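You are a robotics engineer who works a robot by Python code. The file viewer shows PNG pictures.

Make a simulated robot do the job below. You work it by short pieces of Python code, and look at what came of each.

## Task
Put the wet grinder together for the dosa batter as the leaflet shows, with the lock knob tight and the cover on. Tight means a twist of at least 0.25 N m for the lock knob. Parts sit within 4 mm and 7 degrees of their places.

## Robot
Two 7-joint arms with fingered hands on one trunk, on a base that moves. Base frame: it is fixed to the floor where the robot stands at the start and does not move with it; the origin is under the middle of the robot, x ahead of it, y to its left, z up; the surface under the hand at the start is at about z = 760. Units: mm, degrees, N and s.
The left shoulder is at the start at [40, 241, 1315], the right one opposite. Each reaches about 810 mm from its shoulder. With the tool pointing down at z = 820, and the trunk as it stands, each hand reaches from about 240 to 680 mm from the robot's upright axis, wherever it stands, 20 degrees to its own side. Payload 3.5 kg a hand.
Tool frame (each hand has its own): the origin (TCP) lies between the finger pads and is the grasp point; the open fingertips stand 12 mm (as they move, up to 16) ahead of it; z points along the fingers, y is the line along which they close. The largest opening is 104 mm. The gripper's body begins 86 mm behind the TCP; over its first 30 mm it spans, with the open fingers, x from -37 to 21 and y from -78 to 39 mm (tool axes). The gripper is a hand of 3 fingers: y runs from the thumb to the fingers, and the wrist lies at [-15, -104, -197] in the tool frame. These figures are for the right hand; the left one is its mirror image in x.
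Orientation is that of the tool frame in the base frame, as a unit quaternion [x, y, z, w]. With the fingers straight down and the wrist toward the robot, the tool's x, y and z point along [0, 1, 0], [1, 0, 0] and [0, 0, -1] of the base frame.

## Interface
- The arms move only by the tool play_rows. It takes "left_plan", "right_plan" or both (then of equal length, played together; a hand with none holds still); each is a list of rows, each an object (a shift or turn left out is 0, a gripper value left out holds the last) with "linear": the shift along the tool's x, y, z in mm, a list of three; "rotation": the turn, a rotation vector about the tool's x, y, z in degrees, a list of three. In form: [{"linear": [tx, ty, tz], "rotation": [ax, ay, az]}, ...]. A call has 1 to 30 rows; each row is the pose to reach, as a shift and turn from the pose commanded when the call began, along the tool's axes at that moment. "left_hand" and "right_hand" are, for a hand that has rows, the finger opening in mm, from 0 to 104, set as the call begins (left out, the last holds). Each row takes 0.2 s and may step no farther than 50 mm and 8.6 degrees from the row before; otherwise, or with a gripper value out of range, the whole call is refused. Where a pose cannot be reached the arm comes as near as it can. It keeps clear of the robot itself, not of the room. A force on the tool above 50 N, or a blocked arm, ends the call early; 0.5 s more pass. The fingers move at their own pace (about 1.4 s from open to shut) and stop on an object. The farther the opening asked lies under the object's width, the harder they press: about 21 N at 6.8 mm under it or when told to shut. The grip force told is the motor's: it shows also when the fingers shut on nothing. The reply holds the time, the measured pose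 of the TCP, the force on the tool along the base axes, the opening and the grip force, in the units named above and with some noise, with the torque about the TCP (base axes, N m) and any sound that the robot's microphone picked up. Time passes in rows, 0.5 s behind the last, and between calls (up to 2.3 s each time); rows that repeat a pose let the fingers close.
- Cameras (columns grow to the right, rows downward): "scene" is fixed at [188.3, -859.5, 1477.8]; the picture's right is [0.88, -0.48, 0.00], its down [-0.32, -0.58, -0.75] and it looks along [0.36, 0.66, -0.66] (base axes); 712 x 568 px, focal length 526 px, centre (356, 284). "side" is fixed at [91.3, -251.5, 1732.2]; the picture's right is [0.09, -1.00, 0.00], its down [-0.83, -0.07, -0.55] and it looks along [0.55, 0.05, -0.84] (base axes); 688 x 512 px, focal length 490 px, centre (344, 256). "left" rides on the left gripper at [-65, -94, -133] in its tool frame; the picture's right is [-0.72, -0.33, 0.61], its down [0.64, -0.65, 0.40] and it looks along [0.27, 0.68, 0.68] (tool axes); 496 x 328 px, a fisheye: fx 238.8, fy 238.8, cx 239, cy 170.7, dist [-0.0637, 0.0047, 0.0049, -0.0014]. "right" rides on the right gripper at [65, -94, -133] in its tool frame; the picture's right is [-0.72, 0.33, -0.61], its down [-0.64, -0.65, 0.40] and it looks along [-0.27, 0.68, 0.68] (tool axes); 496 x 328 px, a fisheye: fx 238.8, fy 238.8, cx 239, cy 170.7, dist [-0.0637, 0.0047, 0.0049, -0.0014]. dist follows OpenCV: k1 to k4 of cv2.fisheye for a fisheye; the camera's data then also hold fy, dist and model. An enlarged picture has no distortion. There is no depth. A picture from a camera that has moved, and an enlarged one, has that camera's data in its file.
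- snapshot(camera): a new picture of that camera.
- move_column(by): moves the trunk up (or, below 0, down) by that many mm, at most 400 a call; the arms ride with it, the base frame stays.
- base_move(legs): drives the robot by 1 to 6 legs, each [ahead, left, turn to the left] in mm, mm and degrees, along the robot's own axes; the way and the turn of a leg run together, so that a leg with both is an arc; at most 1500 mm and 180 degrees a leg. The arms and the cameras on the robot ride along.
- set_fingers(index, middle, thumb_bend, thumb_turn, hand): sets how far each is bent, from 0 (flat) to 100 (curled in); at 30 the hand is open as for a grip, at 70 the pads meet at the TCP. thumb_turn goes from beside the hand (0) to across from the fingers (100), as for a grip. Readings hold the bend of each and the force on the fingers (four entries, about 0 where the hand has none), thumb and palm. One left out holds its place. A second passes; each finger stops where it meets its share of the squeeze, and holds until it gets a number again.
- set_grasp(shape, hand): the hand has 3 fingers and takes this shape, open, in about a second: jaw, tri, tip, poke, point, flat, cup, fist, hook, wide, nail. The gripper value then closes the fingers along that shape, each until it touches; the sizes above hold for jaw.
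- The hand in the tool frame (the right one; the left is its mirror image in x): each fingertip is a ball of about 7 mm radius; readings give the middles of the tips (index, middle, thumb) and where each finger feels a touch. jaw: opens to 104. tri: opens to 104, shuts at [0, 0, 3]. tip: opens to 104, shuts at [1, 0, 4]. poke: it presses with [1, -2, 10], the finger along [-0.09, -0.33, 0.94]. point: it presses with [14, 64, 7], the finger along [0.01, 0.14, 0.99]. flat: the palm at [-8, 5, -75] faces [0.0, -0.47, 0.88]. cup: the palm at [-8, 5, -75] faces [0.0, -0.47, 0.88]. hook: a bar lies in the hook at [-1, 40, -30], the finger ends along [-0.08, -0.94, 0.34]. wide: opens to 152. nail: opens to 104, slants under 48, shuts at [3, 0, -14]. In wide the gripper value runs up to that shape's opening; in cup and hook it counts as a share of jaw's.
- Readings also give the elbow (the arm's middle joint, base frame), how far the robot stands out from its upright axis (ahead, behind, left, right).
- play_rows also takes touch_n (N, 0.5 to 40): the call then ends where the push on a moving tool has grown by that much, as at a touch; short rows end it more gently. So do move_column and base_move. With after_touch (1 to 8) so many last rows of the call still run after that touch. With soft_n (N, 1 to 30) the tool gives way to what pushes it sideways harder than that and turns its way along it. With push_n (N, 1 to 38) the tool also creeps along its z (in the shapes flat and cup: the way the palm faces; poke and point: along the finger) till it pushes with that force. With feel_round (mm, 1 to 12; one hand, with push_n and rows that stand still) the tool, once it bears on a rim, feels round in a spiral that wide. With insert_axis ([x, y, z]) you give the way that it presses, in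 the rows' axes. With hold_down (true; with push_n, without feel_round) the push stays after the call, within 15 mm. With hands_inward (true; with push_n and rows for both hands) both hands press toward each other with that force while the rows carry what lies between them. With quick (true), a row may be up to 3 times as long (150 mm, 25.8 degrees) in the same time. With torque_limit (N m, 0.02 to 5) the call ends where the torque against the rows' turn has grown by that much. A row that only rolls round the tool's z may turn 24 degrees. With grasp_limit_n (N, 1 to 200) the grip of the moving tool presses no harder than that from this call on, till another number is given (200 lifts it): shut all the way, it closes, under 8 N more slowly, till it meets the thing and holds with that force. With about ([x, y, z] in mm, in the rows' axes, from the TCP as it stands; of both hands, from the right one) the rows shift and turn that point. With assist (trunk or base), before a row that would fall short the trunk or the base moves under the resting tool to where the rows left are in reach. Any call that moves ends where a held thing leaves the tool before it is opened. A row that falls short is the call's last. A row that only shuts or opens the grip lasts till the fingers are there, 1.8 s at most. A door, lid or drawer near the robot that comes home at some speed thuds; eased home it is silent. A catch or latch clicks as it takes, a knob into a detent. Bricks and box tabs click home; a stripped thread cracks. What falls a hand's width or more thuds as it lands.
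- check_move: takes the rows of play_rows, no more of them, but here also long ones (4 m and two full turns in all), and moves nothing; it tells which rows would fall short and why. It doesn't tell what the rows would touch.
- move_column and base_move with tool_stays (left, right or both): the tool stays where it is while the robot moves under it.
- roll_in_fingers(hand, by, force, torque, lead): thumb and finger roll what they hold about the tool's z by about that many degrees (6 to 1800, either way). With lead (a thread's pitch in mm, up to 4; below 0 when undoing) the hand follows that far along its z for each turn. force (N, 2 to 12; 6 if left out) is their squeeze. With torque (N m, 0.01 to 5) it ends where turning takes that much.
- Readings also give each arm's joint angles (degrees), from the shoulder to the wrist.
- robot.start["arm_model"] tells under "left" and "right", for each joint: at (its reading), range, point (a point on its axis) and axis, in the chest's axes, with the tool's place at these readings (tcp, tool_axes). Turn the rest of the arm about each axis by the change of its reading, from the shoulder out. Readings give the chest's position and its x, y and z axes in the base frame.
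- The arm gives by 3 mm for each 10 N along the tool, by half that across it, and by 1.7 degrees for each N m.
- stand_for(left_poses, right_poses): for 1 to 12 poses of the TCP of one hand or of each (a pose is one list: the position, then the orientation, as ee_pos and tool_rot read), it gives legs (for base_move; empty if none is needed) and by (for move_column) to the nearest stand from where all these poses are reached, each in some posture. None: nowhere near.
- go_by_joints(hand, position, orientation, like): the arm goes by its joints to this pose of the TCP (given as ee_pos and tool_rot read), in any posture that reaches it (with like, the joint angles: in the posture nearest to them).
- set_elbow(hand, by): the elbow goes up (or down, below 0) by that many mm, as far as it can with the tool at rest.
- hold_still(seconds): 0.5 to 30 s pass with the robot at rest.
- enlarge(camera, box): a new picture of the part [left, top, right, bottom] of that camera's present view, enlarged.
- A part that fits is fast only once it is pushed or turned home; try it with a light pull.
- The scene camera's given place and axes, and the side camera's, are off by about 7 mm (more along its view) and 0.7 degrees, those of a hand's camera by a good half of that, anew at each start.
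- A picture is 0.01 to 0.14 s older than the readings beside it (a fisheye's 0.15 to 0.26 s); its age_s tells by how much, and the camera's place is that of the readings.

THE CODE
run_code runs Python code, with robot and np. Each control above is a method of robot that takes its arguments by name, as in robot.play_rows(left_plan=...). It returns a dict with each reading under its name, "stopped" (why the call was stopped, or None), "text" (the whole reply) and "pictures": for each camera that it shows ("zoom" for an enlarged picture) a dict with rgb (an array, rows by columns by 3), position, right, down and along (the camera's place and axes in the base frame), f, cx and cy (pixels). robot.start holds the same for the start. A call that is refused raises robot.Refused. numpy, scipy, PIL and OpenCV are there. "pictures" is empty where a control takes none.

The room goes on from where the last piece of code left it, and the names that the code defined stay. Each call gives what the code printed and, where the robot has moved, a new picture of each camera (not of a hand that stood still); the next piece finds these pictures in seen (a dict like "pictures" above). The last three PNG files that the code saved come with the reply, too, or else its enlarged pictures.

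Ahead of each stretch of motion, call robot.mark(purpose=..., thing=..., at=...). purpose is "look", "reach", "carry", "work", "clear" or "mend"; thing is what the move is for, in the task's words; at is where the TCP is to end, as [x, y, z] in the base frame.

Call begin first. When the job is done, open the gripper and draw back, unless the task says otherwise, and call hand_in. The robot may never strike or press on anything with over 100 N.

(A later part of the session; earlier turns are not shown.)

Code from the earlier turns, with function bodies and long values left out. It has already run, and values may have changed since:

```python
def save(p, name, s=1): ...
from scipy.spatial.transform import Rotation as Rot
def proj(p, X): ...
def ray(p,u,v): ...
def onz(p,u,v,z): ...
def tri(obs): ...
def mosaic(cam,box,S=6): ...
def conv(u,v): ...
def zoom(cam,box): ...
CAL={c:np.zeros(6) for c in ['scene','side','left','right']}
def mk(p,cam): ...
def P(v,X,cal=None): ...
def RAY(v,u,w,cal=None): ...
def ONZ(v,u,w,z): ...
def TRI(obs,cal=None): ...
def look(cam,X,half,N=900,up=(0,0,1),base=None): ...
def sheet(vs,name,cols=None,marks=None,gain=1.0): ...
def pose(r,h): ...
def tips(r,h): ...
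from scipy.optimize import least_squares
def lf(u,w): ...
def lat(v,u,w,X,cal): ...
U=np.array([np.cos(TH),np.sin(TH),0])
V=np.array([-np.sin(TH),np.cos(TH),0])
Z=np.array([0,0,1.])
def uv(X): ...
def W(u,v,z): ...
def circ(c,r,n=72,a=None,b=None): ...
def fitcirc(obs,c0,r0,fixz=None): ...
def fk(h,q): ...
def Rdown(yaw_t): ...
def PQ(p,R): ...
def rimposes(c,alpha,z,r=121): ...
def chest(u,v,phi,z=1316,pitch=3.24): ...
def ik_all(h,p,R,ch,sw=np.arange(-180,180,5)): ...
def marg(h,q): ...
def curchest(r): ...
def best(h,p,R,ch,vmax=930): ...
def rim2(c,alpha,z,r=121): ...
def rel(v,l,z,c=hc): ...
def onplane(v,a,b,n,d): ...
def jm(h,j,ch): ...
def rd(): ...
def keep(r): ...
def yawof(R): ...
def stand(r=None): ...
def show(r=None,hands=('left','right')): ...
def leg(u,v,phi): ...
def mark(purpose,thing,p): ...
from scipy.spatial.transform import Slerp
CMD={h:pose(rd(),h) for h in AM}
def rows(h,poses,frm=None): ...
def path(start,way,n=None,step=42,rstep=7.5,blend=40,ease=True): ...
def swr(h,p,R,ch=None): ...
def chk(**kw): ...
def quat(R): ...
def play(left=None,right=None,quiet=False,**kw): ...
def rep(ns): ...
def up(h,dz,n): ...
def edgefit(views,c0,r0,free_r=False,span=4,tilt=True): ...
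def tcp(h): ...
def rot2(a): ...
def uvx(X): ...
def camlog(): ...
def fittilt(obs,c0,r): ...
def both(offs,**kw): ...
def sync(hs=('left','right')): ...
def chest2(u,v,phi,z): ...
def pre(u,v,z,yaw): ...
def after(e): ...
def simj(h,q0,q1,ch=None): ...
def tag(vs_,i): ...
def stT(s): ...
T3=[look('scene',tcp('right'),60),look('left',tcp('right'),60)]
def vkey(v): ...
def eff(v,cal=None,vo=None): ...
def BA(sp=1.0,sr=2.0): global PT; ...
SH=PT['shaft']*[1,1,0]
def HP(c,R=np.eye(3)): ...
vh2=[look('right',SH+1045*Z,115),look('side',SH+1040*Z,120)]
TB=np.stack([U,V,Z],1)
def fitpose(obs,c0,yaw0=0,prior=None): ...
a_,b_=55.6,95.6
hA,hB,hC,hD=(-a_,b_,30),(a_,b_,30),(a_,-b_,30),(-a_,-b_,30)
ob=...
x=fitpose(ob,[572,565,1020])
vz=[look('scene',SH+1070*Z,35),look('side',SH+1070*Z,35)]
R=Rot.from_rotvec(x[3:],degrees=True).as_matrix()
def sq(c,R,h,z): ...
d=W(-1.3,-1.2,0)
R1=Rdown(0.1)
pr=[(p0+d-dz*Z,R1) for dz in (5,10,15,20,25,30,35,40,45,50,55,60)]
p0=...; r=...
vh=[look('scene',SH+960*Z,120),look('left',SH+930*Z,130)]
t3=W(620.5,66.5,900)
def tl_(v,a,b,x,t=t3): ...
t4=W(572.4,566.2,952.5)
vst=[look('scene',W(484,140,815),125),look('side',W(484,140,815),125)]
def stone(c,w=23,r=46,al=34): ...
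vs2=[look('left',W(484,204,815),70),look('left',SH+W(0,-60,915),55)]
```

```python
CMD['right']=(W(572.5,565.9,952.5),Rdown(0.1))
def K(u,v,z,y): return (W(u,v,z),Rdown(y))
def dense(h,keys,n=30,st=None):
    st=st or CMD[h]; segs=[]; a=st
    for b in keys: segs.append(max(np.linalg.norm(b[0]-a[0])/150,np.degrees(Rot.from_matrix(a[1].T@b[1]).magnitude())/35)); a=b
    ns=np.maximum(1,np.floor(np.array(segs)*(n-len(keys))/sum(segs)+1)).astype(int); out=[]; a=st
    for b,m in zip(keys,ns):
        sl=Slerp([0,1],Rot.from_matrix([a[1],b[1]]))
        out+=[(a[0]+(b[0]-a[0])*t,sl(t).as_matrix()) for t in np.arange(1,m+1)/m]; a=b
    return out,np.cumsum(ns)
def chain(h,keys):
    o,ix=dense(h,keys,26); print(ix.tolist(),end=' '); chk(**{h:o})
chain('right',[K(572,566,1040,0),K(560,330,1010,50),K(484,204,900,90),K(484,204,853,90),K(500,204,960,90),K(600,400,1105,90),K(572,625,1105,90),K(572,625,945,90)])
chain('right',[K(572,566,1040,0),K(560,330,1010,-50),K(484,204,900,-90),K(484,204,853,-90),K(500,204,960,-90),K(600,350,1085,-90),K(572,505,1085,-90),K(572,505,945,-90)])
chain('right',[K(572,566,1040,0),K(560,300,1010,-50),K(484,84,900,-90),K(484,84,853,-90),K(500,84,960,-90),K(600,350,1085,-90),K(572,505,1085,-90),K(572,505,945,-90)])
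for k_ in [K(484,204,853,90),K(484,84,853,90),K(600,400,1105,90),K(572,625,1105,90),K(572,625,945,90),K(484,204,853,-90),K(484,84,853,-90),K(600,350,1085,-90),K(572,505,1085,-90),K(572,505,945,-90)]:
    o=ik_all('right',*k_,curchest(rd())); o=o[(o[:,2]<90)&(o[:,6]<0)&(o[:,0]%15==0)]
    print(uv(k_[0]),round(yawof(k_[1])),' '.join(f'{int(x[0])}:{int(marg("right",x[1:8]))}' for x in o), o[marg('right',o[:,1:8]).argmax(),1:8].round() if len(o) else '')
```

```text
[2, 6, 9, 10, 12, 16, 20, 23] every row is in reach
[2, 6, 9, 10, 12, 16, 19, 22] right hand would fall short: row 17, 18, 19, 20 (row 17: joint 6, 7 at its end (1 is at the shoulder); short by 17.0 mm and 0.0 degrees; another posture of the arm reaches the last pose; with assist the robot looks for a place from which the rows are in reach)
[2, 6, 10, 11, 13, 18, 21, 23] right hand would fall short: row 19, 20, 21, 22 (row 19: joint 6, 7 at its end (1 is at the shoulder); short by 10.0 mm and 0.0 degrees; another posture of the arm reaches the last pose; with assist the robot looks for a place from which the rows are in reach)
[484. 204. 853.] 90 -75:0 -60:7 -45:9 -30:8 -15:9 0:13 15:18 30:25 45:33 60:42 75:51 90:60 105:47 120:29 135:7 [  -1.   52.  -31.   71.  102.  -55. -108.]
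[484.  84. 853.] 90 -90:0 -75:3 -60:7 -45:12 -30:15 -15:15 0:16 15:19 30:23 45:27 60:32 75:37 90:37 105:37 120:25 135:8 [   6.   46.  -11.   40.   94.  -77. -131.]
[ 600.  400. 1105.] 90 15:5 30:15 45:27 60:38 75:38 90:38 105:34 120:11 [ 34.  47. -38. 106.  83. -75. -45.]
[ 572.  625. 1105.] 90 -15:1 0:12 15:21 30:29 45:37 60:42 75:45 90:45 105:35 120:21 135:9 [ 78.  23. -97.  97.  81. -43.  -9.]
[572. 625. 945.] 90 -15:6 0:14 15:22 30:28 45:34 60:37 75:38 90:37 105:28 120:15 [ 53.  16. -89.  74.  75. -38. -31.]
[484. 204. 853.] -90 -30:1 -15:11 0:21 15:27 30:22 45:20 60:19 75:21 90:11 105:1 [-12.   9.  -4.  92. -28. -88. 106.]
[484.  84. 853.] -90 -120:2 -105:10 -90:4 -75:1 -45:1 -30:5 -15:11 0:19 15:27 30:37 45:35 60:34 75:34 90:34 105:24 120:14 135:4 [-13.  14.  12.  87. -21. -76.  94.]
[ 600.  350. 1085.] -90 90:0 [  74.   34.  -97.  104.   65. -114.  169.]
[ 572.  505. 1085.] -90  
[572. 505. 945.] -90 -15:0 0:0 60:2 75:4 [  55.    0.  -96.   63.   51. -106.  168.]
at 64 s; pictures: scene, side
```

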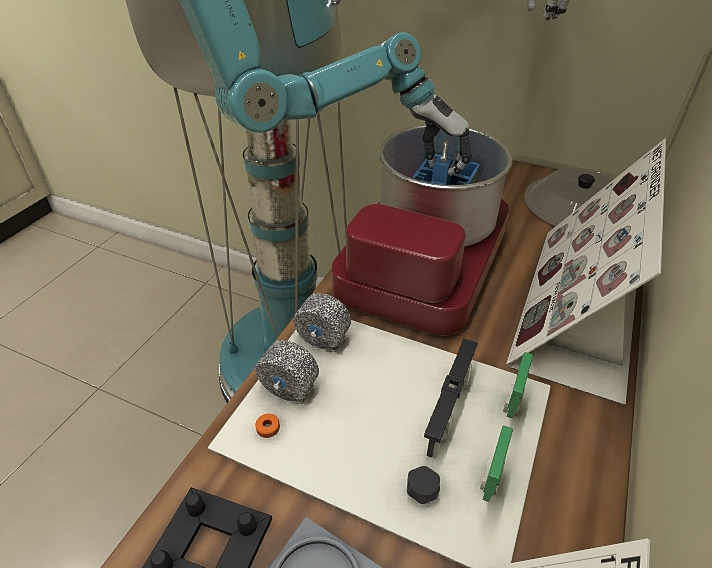

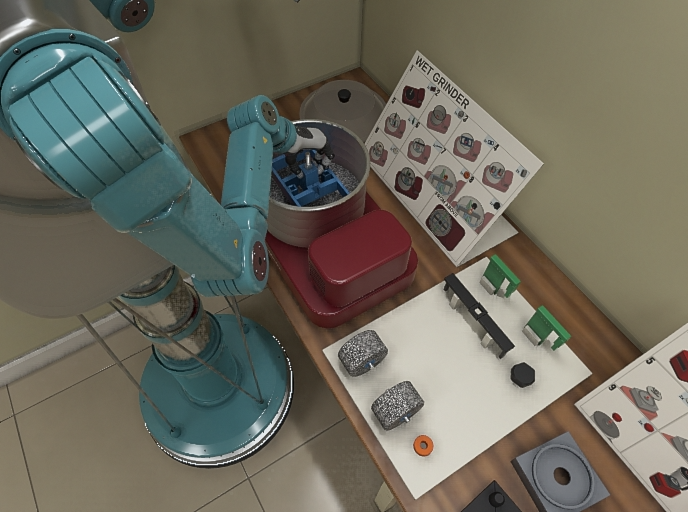

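```python
mark('clear','roller holder',W(572,566,1040))
play(right=[CMD['right']],right_hand=44,quiet=True)
mark('reach','roller stone',W(484.2,204,851))
pr=path(CMD['right'],[K(572,566,1050,0),(W(560,350,1020),None),K(484.2,204,950,90),K(484.2,204,905,90)],blend=50)
play(right=pr,right_hand=44)
show(keep(robot.set_grasp(shape='tip',hand='right')),['right']); print(rd()['right_fingertips'],rd()['right_bend'])
vt=[look('scene',tcp('right')+20*Z,110),look('right',tcp('right')+10*Z,100)]
sheet(vt,'a.png',gain=1.4,marks=list(tips(rd(),'right')))
```

```text
t 69.3 stopped: None | stand [186.1 544.2   7.1] chest z 1431.0 pitch 1.0 chest uv [192.  543.9]
  right [485.3 204.4 905.7] yaw 90.1 zaxis [0.2 0.2] F [-0.3 -0.2 -0.1] T [-0.03, -0.01, 0.0] w 42.5 g 0.0 q [2, 66, -42, 85, 112, -48, -102] elb [ 295.   48. 1286.]
  >> right joints allow a turn about the tool's z of: [40.0, -180.0]
t 70.2 stopped: None | stand [186.1 544.2   7.1] chest z 1431.0 pitch 1.0 chest uv [191.8 543.9]
  right [485.5 204.4 906. ] yaw 90.0 zaxis [0.2 0.1] F [ 0.2 -0.1  0.8] T [-0.03, -0.0, 0.03] w 96.6 g 0.0 q [2, 66, -42, 85, 112, -47, -101] elb [ 295.   48. 1286.]
[[1.0, 58.0, 2.2], [-8.8, -3.3, -45.4], [-0.2, -59.7, 2.3]] [32.0, 92.0, 30.0, 97.0]
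at 70 s; pictures: scene, right, side, a.png
```

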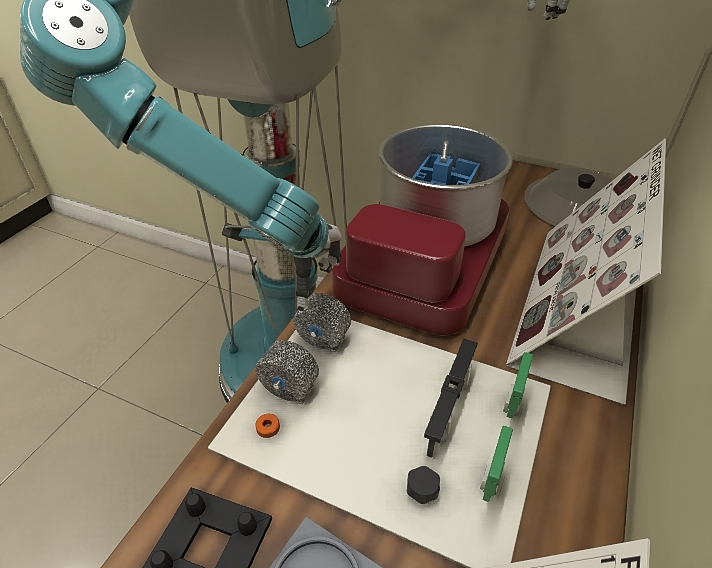

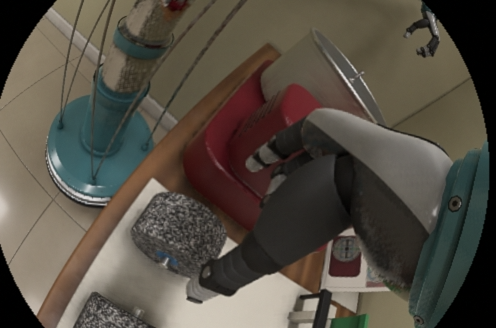

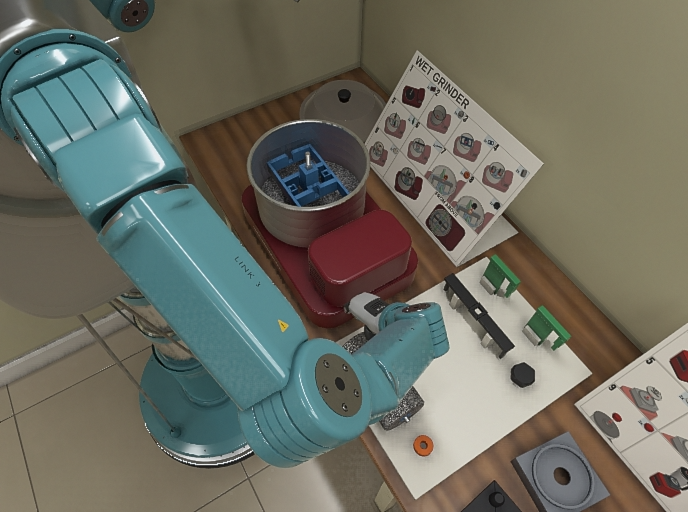

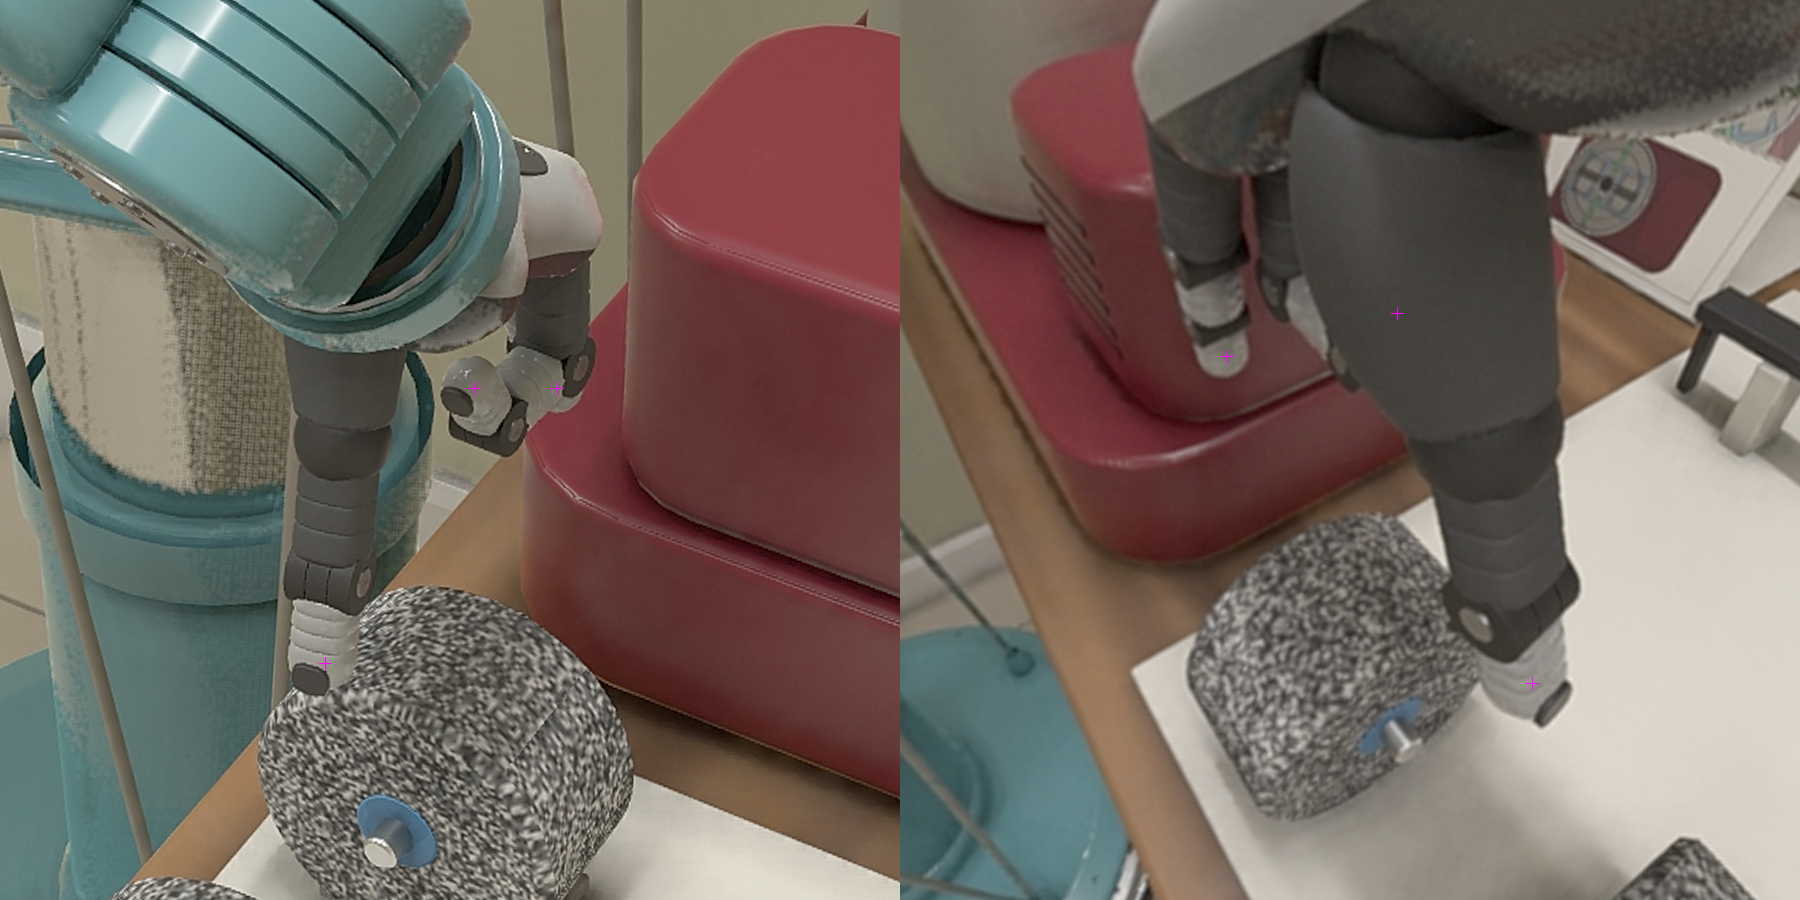

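```python
g=K(484.0,204,850.5,90)
play(right=path(CMD['right'],[g],n=4),right_hand=68)
play(right=[g],right_hand=0); r=rd(); print({k:r[k] for k in r if 'right_finger' in k})
vh=[look('side',SH+930*Z,115),look('left',SH+930*Z,115)]
HL={'A':hA,'B':hB,'C':hC,'D':hD,'s1':(-41.3,0,30.6),'s2':(41.3,0,30.6)}
sheet(vh,'a.png',marks=list(HP(SH+892*Z).values())+[PT['shaft']],gain=1.3)
```

```text
t 71.6 stopped: None | stand [186.1 544.2   7.1] chest z 1431.1 pitch 1.0 chest uv [191.8 543.9]
  right [484.  203.2 851.2] yaw 90.0 zaxis [0.2 0.1] F [-0.   0.3 -0.2] T [0.01, -0.02, -0.01] w 65.2 g 0.0 q [4, 56, -42, 71, 110, -50, -110] elb [ 300.   75. 1245.]
  >> right joints allow a turn about the tool's z of: [50.0, -190.0]
t 73.7 stopped: None | stand [186.  544.2   7.1] chest z 1431.0 pitch 1.0 chest uv [191.8 543.8]
  right [483.2 205.1 851.1] yaw 90.0 zaxis [0.2 0.1] F [ 0.  -0.3  0.1] T [-0.02, 0.02, 0.02] w 43.0 g 20.8 q [4, 56, -42, 71, 110, -50, -110] elb [ 303.   72. 1246.]
  >> right joints allow a turn about the tool's z of: [50.0, -190.0]
{'right_finger forces': [19.4, 0.0, 0.0, 0.1, 19.1, 0.0], 'right_fingertips': [[-0.3, 30.2, 3.8], [-8.5, -3.8, -52.3], [0.3, -28.9, 2.5]]}
at 74 s; pictures: scene, right, side, a.png
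```

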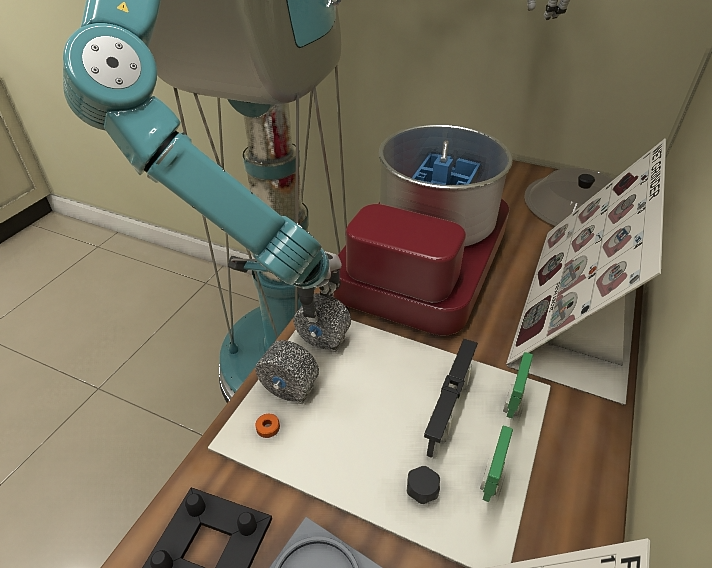

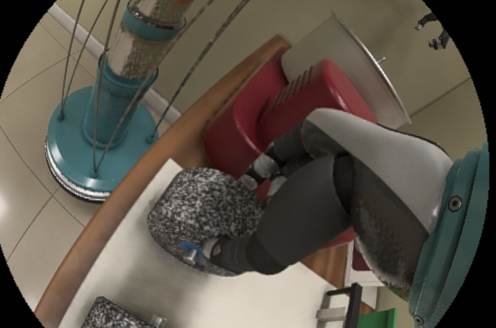

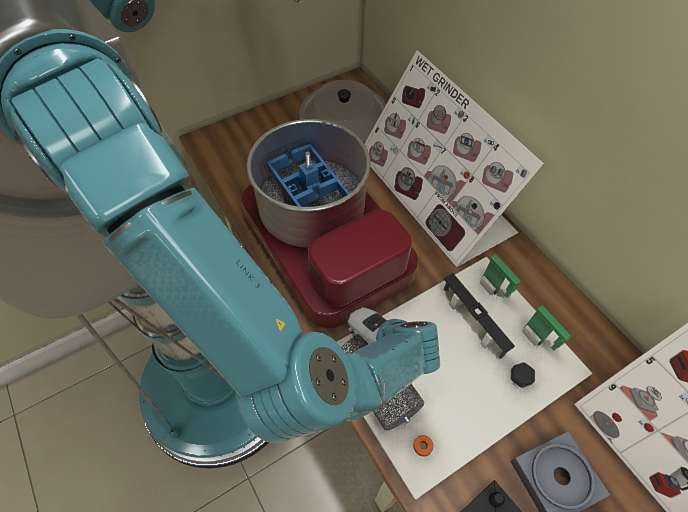

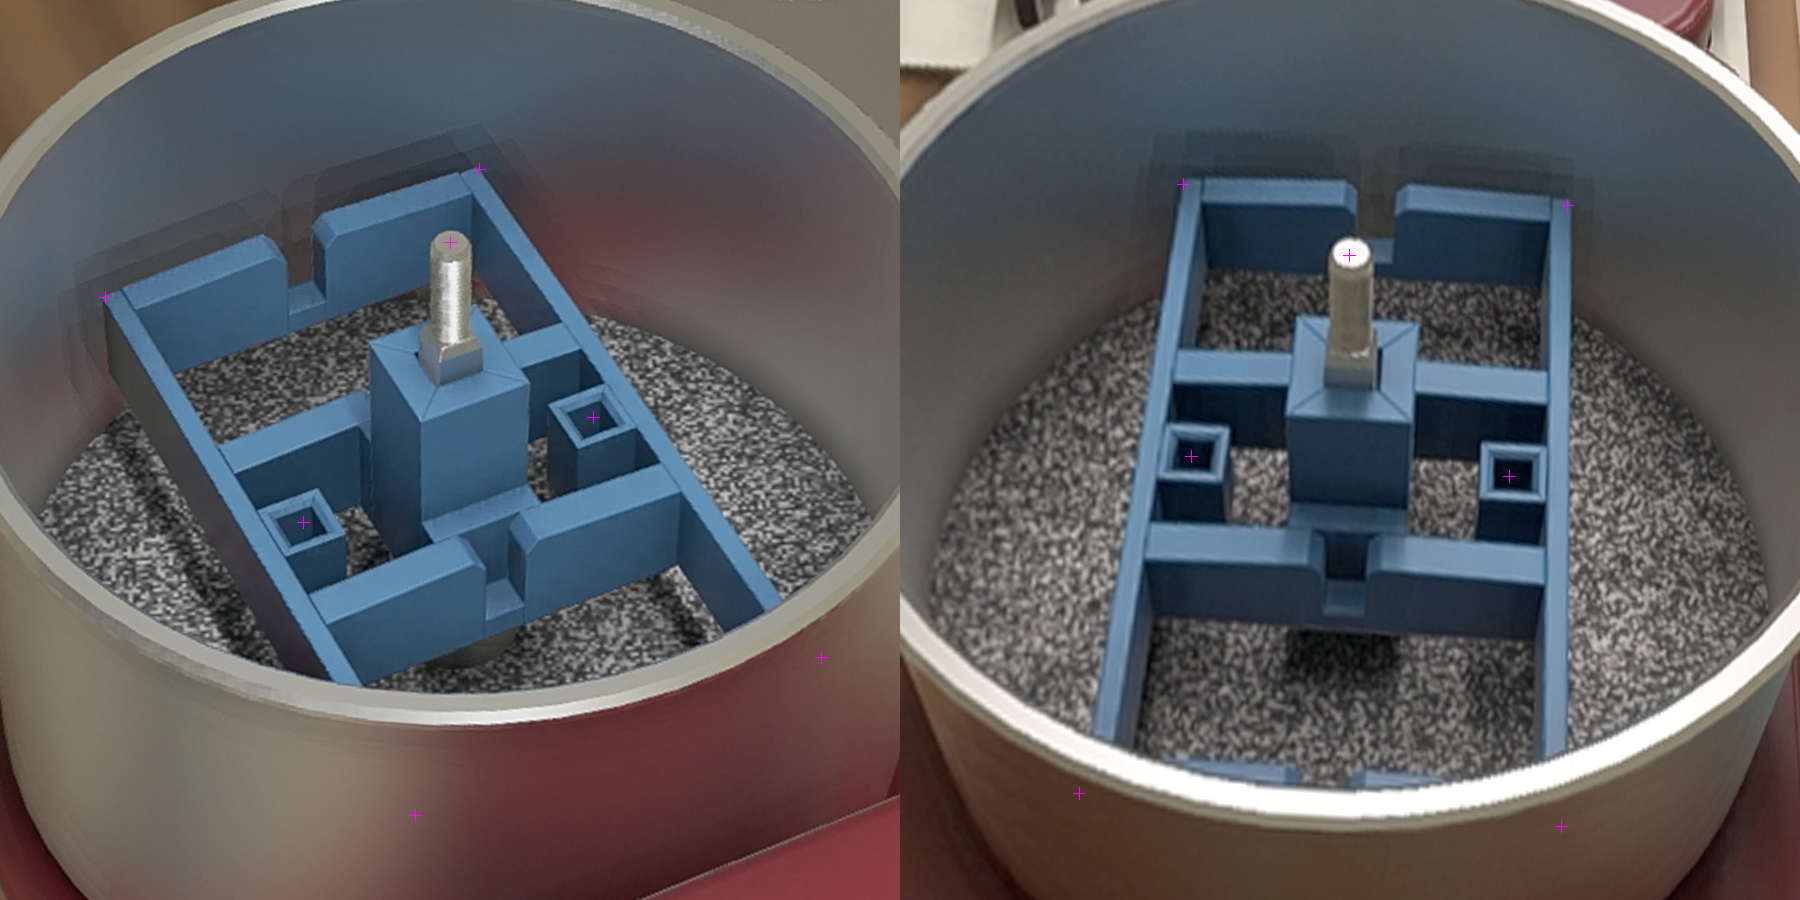

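```python
mark('carry','roller stone',W(571.6,626,942))
pr=path(CMD['right'],[K(484,204,1010,90),K(560,330,1095,90),K(580,480,1110,90),K(571.6,625.5,1110,90),K(571.6,625.5,1045,90)],blend=45,step=36)
chk(right=pr)
play(right=pr+[pr[-1]]); r=rd(); print({k:r[k] for k in r if 'right_finger' in k})
c=W(571.6,625.5,1045-36)
vh=[look('scene',c,85),look('left',c-20*Z,95),look('side',c,85),look('right',c,85)]
sheet(vh,'a.png',2,marks=stone(c,24),gain=1.3)
```

```text
every row is in reach
t 78.8 stopped: None | stand [186.1 544.2   7.1] chest z 1431.8 pitch 1.0 chest uv [192.3 543.9]
  right [ 574.   627.4 1043.5] yaw 90.0 zaxis [0.1 0.2] F [ 0.8 -0.1 -8.2] T [-0.02, 0.01, 0.01] w 41.2 g 21.0 q [42, 15, -60, 90, 59, -66, -27] elb [ 456.  277. 1218.]
  >> right joints allow a turn about the tool's z of: [100.0, -90.0]
{'right_finger forces': [19.8, 0.0, 0.0, 0.1, 19.8, 0.0], 'right_fingertips': [[-0.3, 30.2, 3.8], [-9.7, -3.9, -58.4], [0.3, -28.9, 2.5]]}
at 79 s; pictures: scene, right, side, a.png
```

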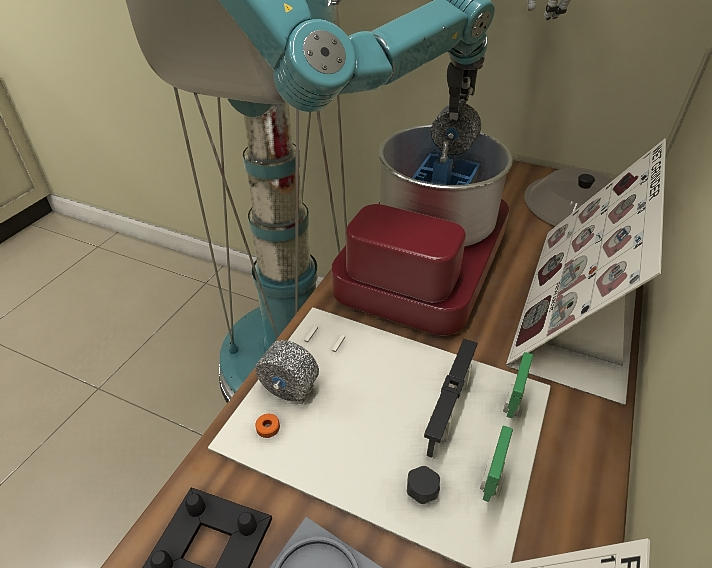

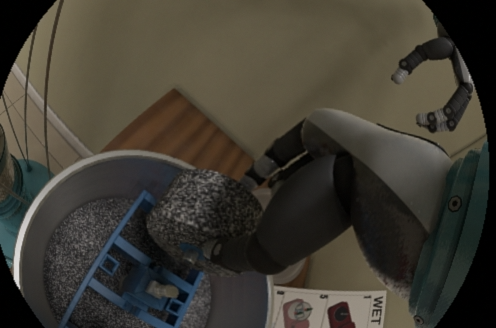

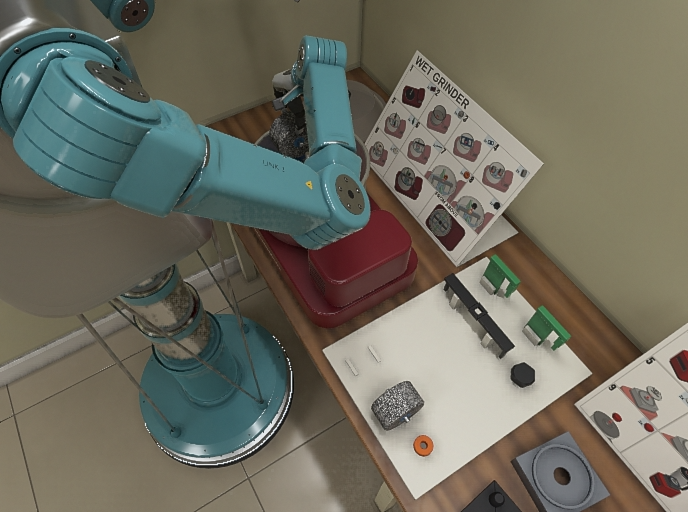

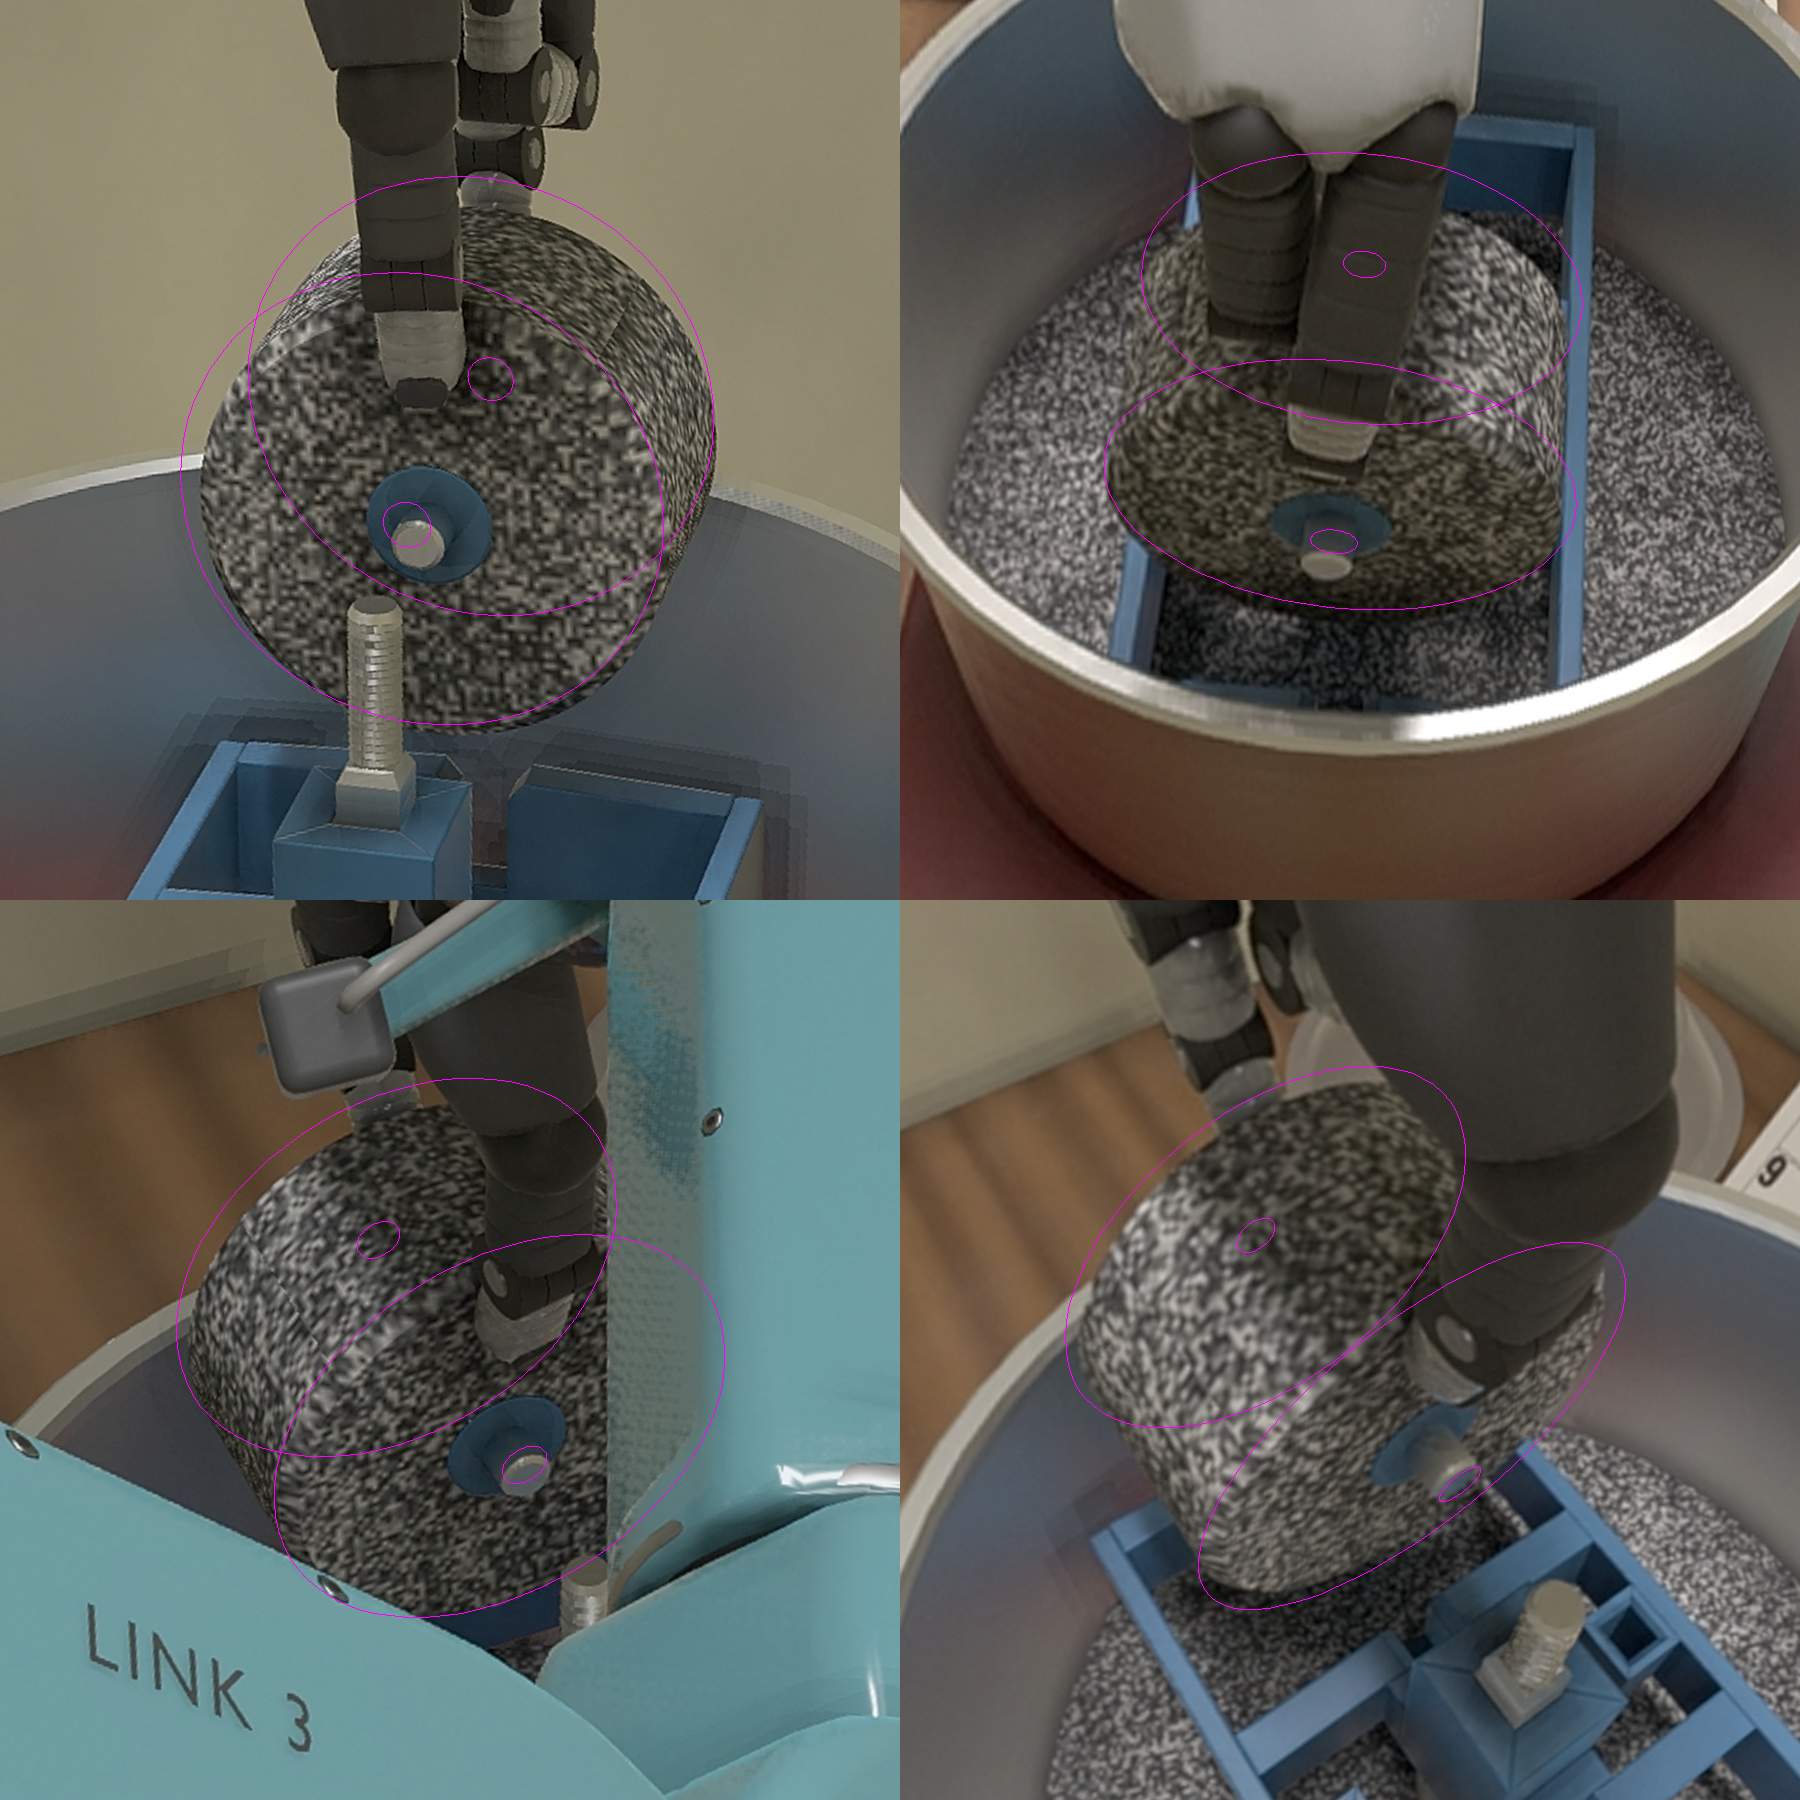

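```python
X,e=TRI([(vh[0],418,544),(vh[2],526,569)]); print(uv(X),e)
X2,e=TRI([(vh[0],418,544),(vh[2],526,569),(vh[3],558,578)]); print(uv(X2),e)
print('far end',[uv(onplane(vh[1],425,566,V,X@V+68)),uv(ONZ(vh[1],425,566,X[2]))])
vk=look('left',PT['shaft'],20,N=300); print(uv(tcp('right')))
```

```text
[ 573.2  594.5 1004.2] [0.4 0.4]
[ 573.3  594.2 1004.4] [0.5 0.3 0.4]
far end [array([ 573.1,  662.5, 1004.5]), array([ 573.1,  662.3, 1004.2])]
[ 574.   627.4 1043.5]
at 79 s; pictures: 367_zoom.png
```

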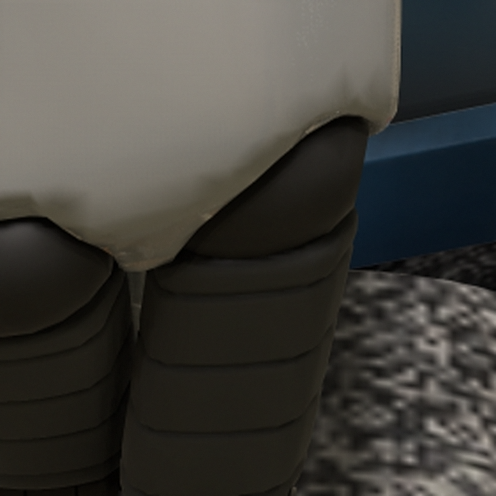

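```python
def down(h,p,R,z0,z1,dz=5.0,first=None):
    n=int(np.ceil((z0-z1)/dz)); return [(p*[1,1,0]+z*Z,R) for z in np.linspace(z0,z1,n+1)[1:]]
p=W(571.8,624.2,0)
pr=down('right',p,Rdown(90),1045,943)
r=play(right=pr,touch_n=5); print({k:r[k] for k in r if 'right_finger' in k})
c=W(571.6,625.1,906.5)
vh=[look('left',c+20*Z,85),look('right',c+10*Z,70)]
sheet(vh,'a.png',2,marks=stone(c,24),gain=1.4)
```

```text
t 83.8 stopped: stopped in row 21 (right hand): the force on the tool changed by as much as was asked; the commanded pose now lies on the row's line, as far along as the tool got | stand [186.1 544.2   7.1] chest z 1431.8 pitch 1.0 chest uv [192.2 543.8]
  right [572.6 625.2 948.4] yaw 90.0 zaxis [0.1 0.1] F [ 0.4  0.1 -6.7] T [0.01, 0.01, -0.01] w 41.2 g 20.9 q [36, 12, -62, 74, 59, -54, -40] elb [ 432.  295. 1192.]
  >> right joints allow a turn about the tool's z of: [70.0, -50.0] | stopped in row 21 (right hand): the force on the tool changed by as much as was asked; the commanded pose now lies on the row's line, as far along as the tool got
{'right_finger forces': [20.2, 0.1, 0.0, 0.0, 20.7, 0.0], 'right_fingertips': [[-0.3, 30.2, 3.8], [-9.7, -3.9, -58.4], [0.3, -28.9, 2.5]]}
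at 84 s; pictures: scene, right, side, a.png
```

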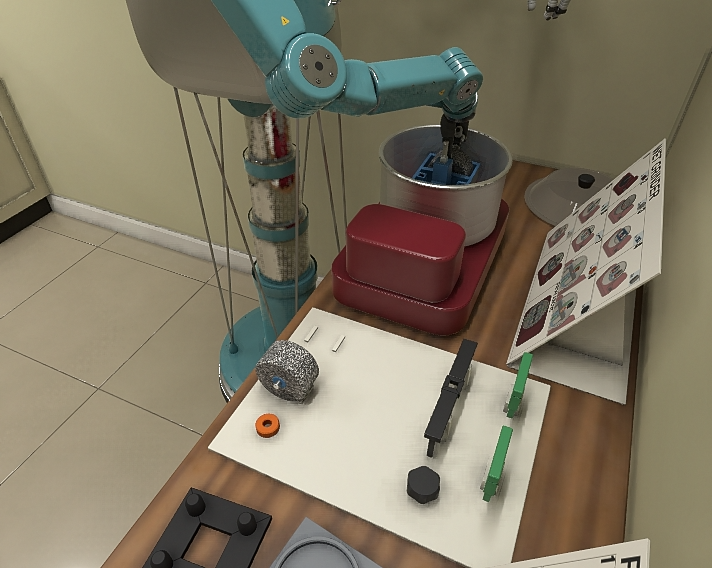

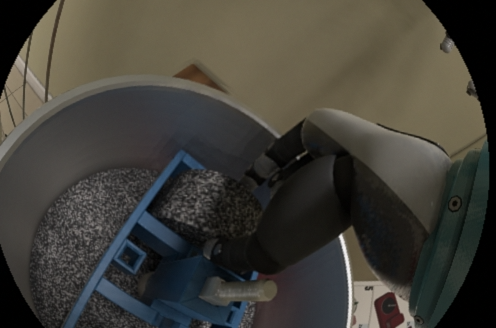

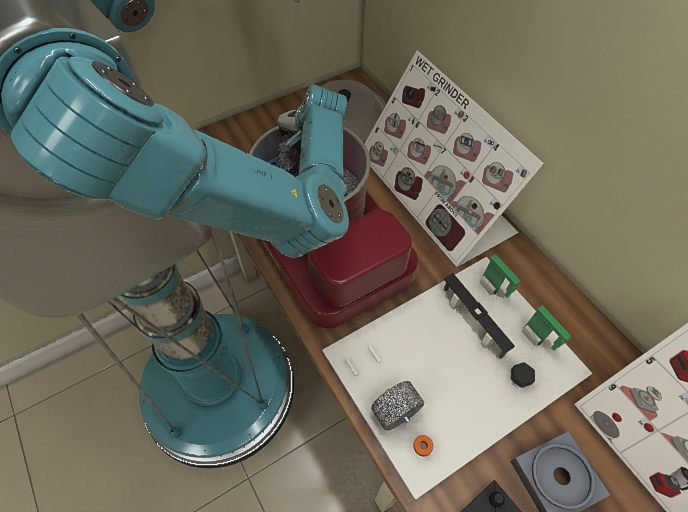

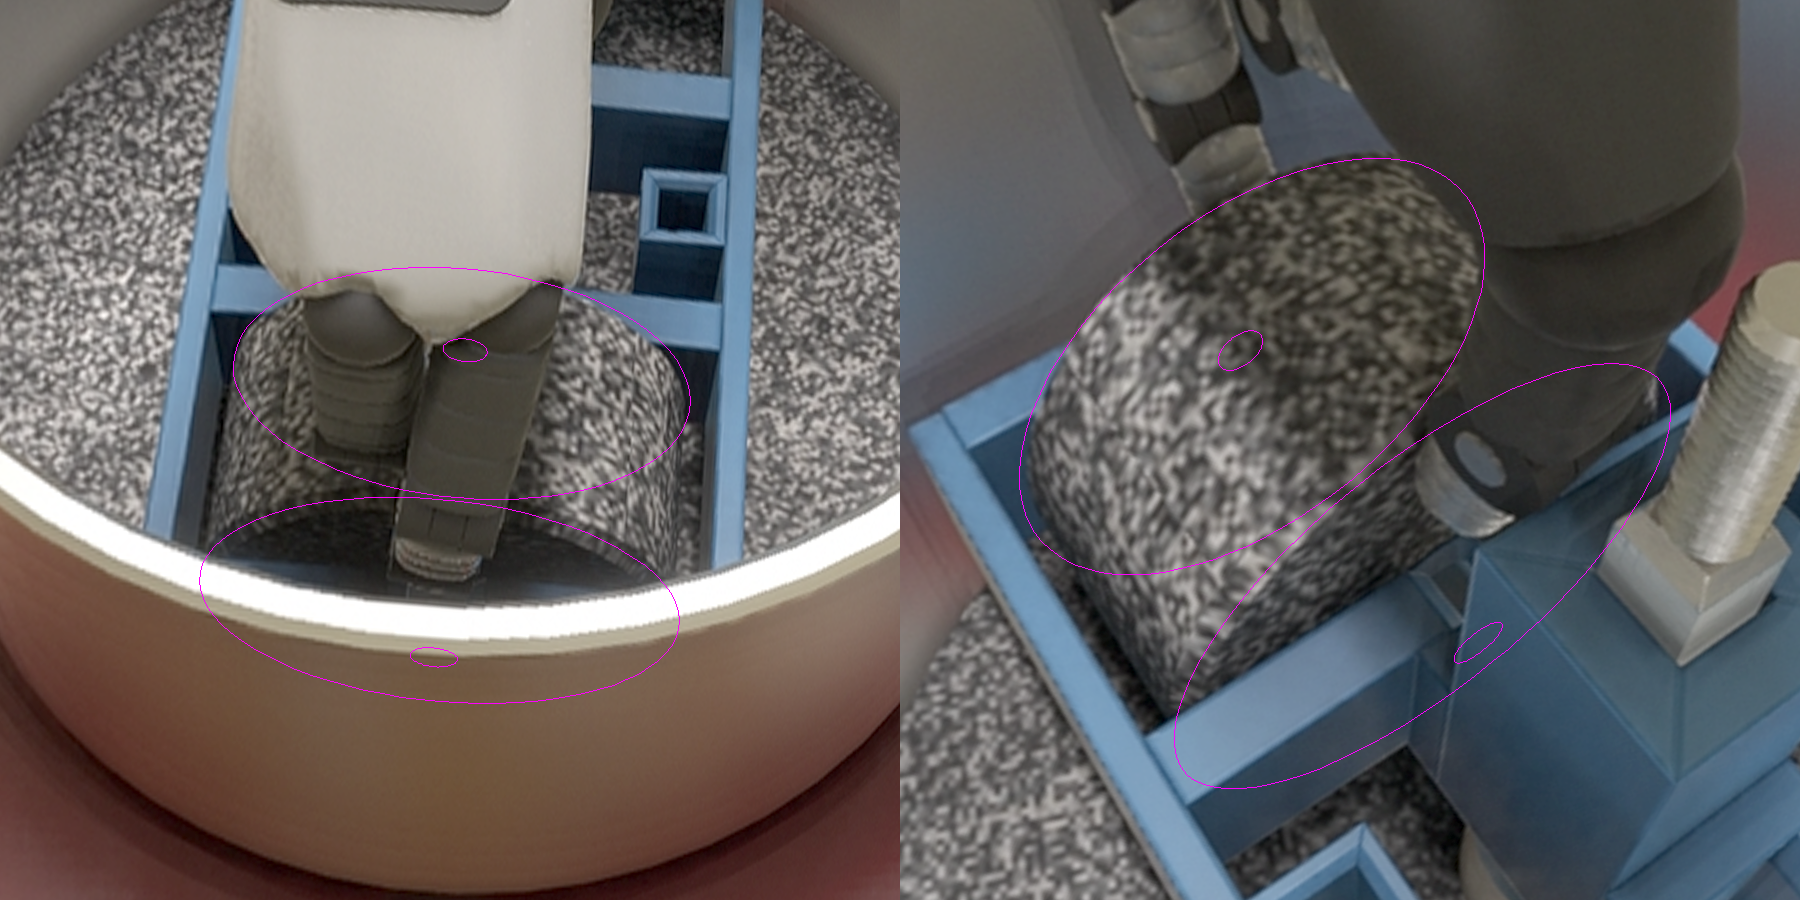

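```python
CMD['right']=K(571.8,624.2,948,90)
mark('clear','roller stone',W(571.8,624.2,1050))
play(right=[K(571.8,624.2,947,90)]*2,right_hand=52); r=rd(); print({k:r[k] for k in r if 'right_finger' in k})
mark('reach','roller stone',W(484.0,84,850.5))
pr=path(CMD['right'],[K(571.8,625,1055,90),K(570,380,1035,90),K(484,84,945,90),K(484,84,895,90)],blend=40)
chk(right=pr)
play(right=pr)
vh=[look('side',SH+930*Z,115),look('left',SH+930*Z,115)]
sheet(vh,'a.png',marks=stone(c,24),gain=1.4)
```

```text
t 84.7 stopped: None | stand [186.  544.2   7.1] chest z 1430.2 pitch 1.0 chest uv [191.4 543.4]
  right [572.2 626.1 947.2] yaw 90.1 zaxis [ 0.2 -0.1] F [ 0.5  3.1 -0.3] T [-0.12, 0.01, 0.01] w 47.5 g 0.0 q [36, 12, -62, 74, 59, -54, -40] elb [ 428.  292. 1194.]
  >> right joints allow a turn about the tool's z of: [70.0, -50.0]
{'right_finger forces': [0.0, 0.0, 0.1, 0.1, 8.4, 0.0], 'right_fingertips': [[-0.2, 32.6, 4.4], [-9.7, -3.9, -58.4], [-0.1, -30.1, 3.6]]}
every row is in reach
t 89.0 stopped: None | stand [186.  544.2   7.1] chest z 1429.9 pitch 1.0 chest uv [191.3 543. ]
  right [483.1  86.6 893.8] yaw 90.1 zaxis [0.1 0.2] F [ 1.2 -0.5 -0.5] T [-0.02, 0.02, -0.03] w 53.5 g 0.0 q [3, 62, -35, 57, 120, -65, -126] elb [ 302.   53. 1277.]
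  >> right joints allow a turn about the tool's z of: [110.0, -90.0]
at 89 s; pictures: scene, right, side, a.png
```

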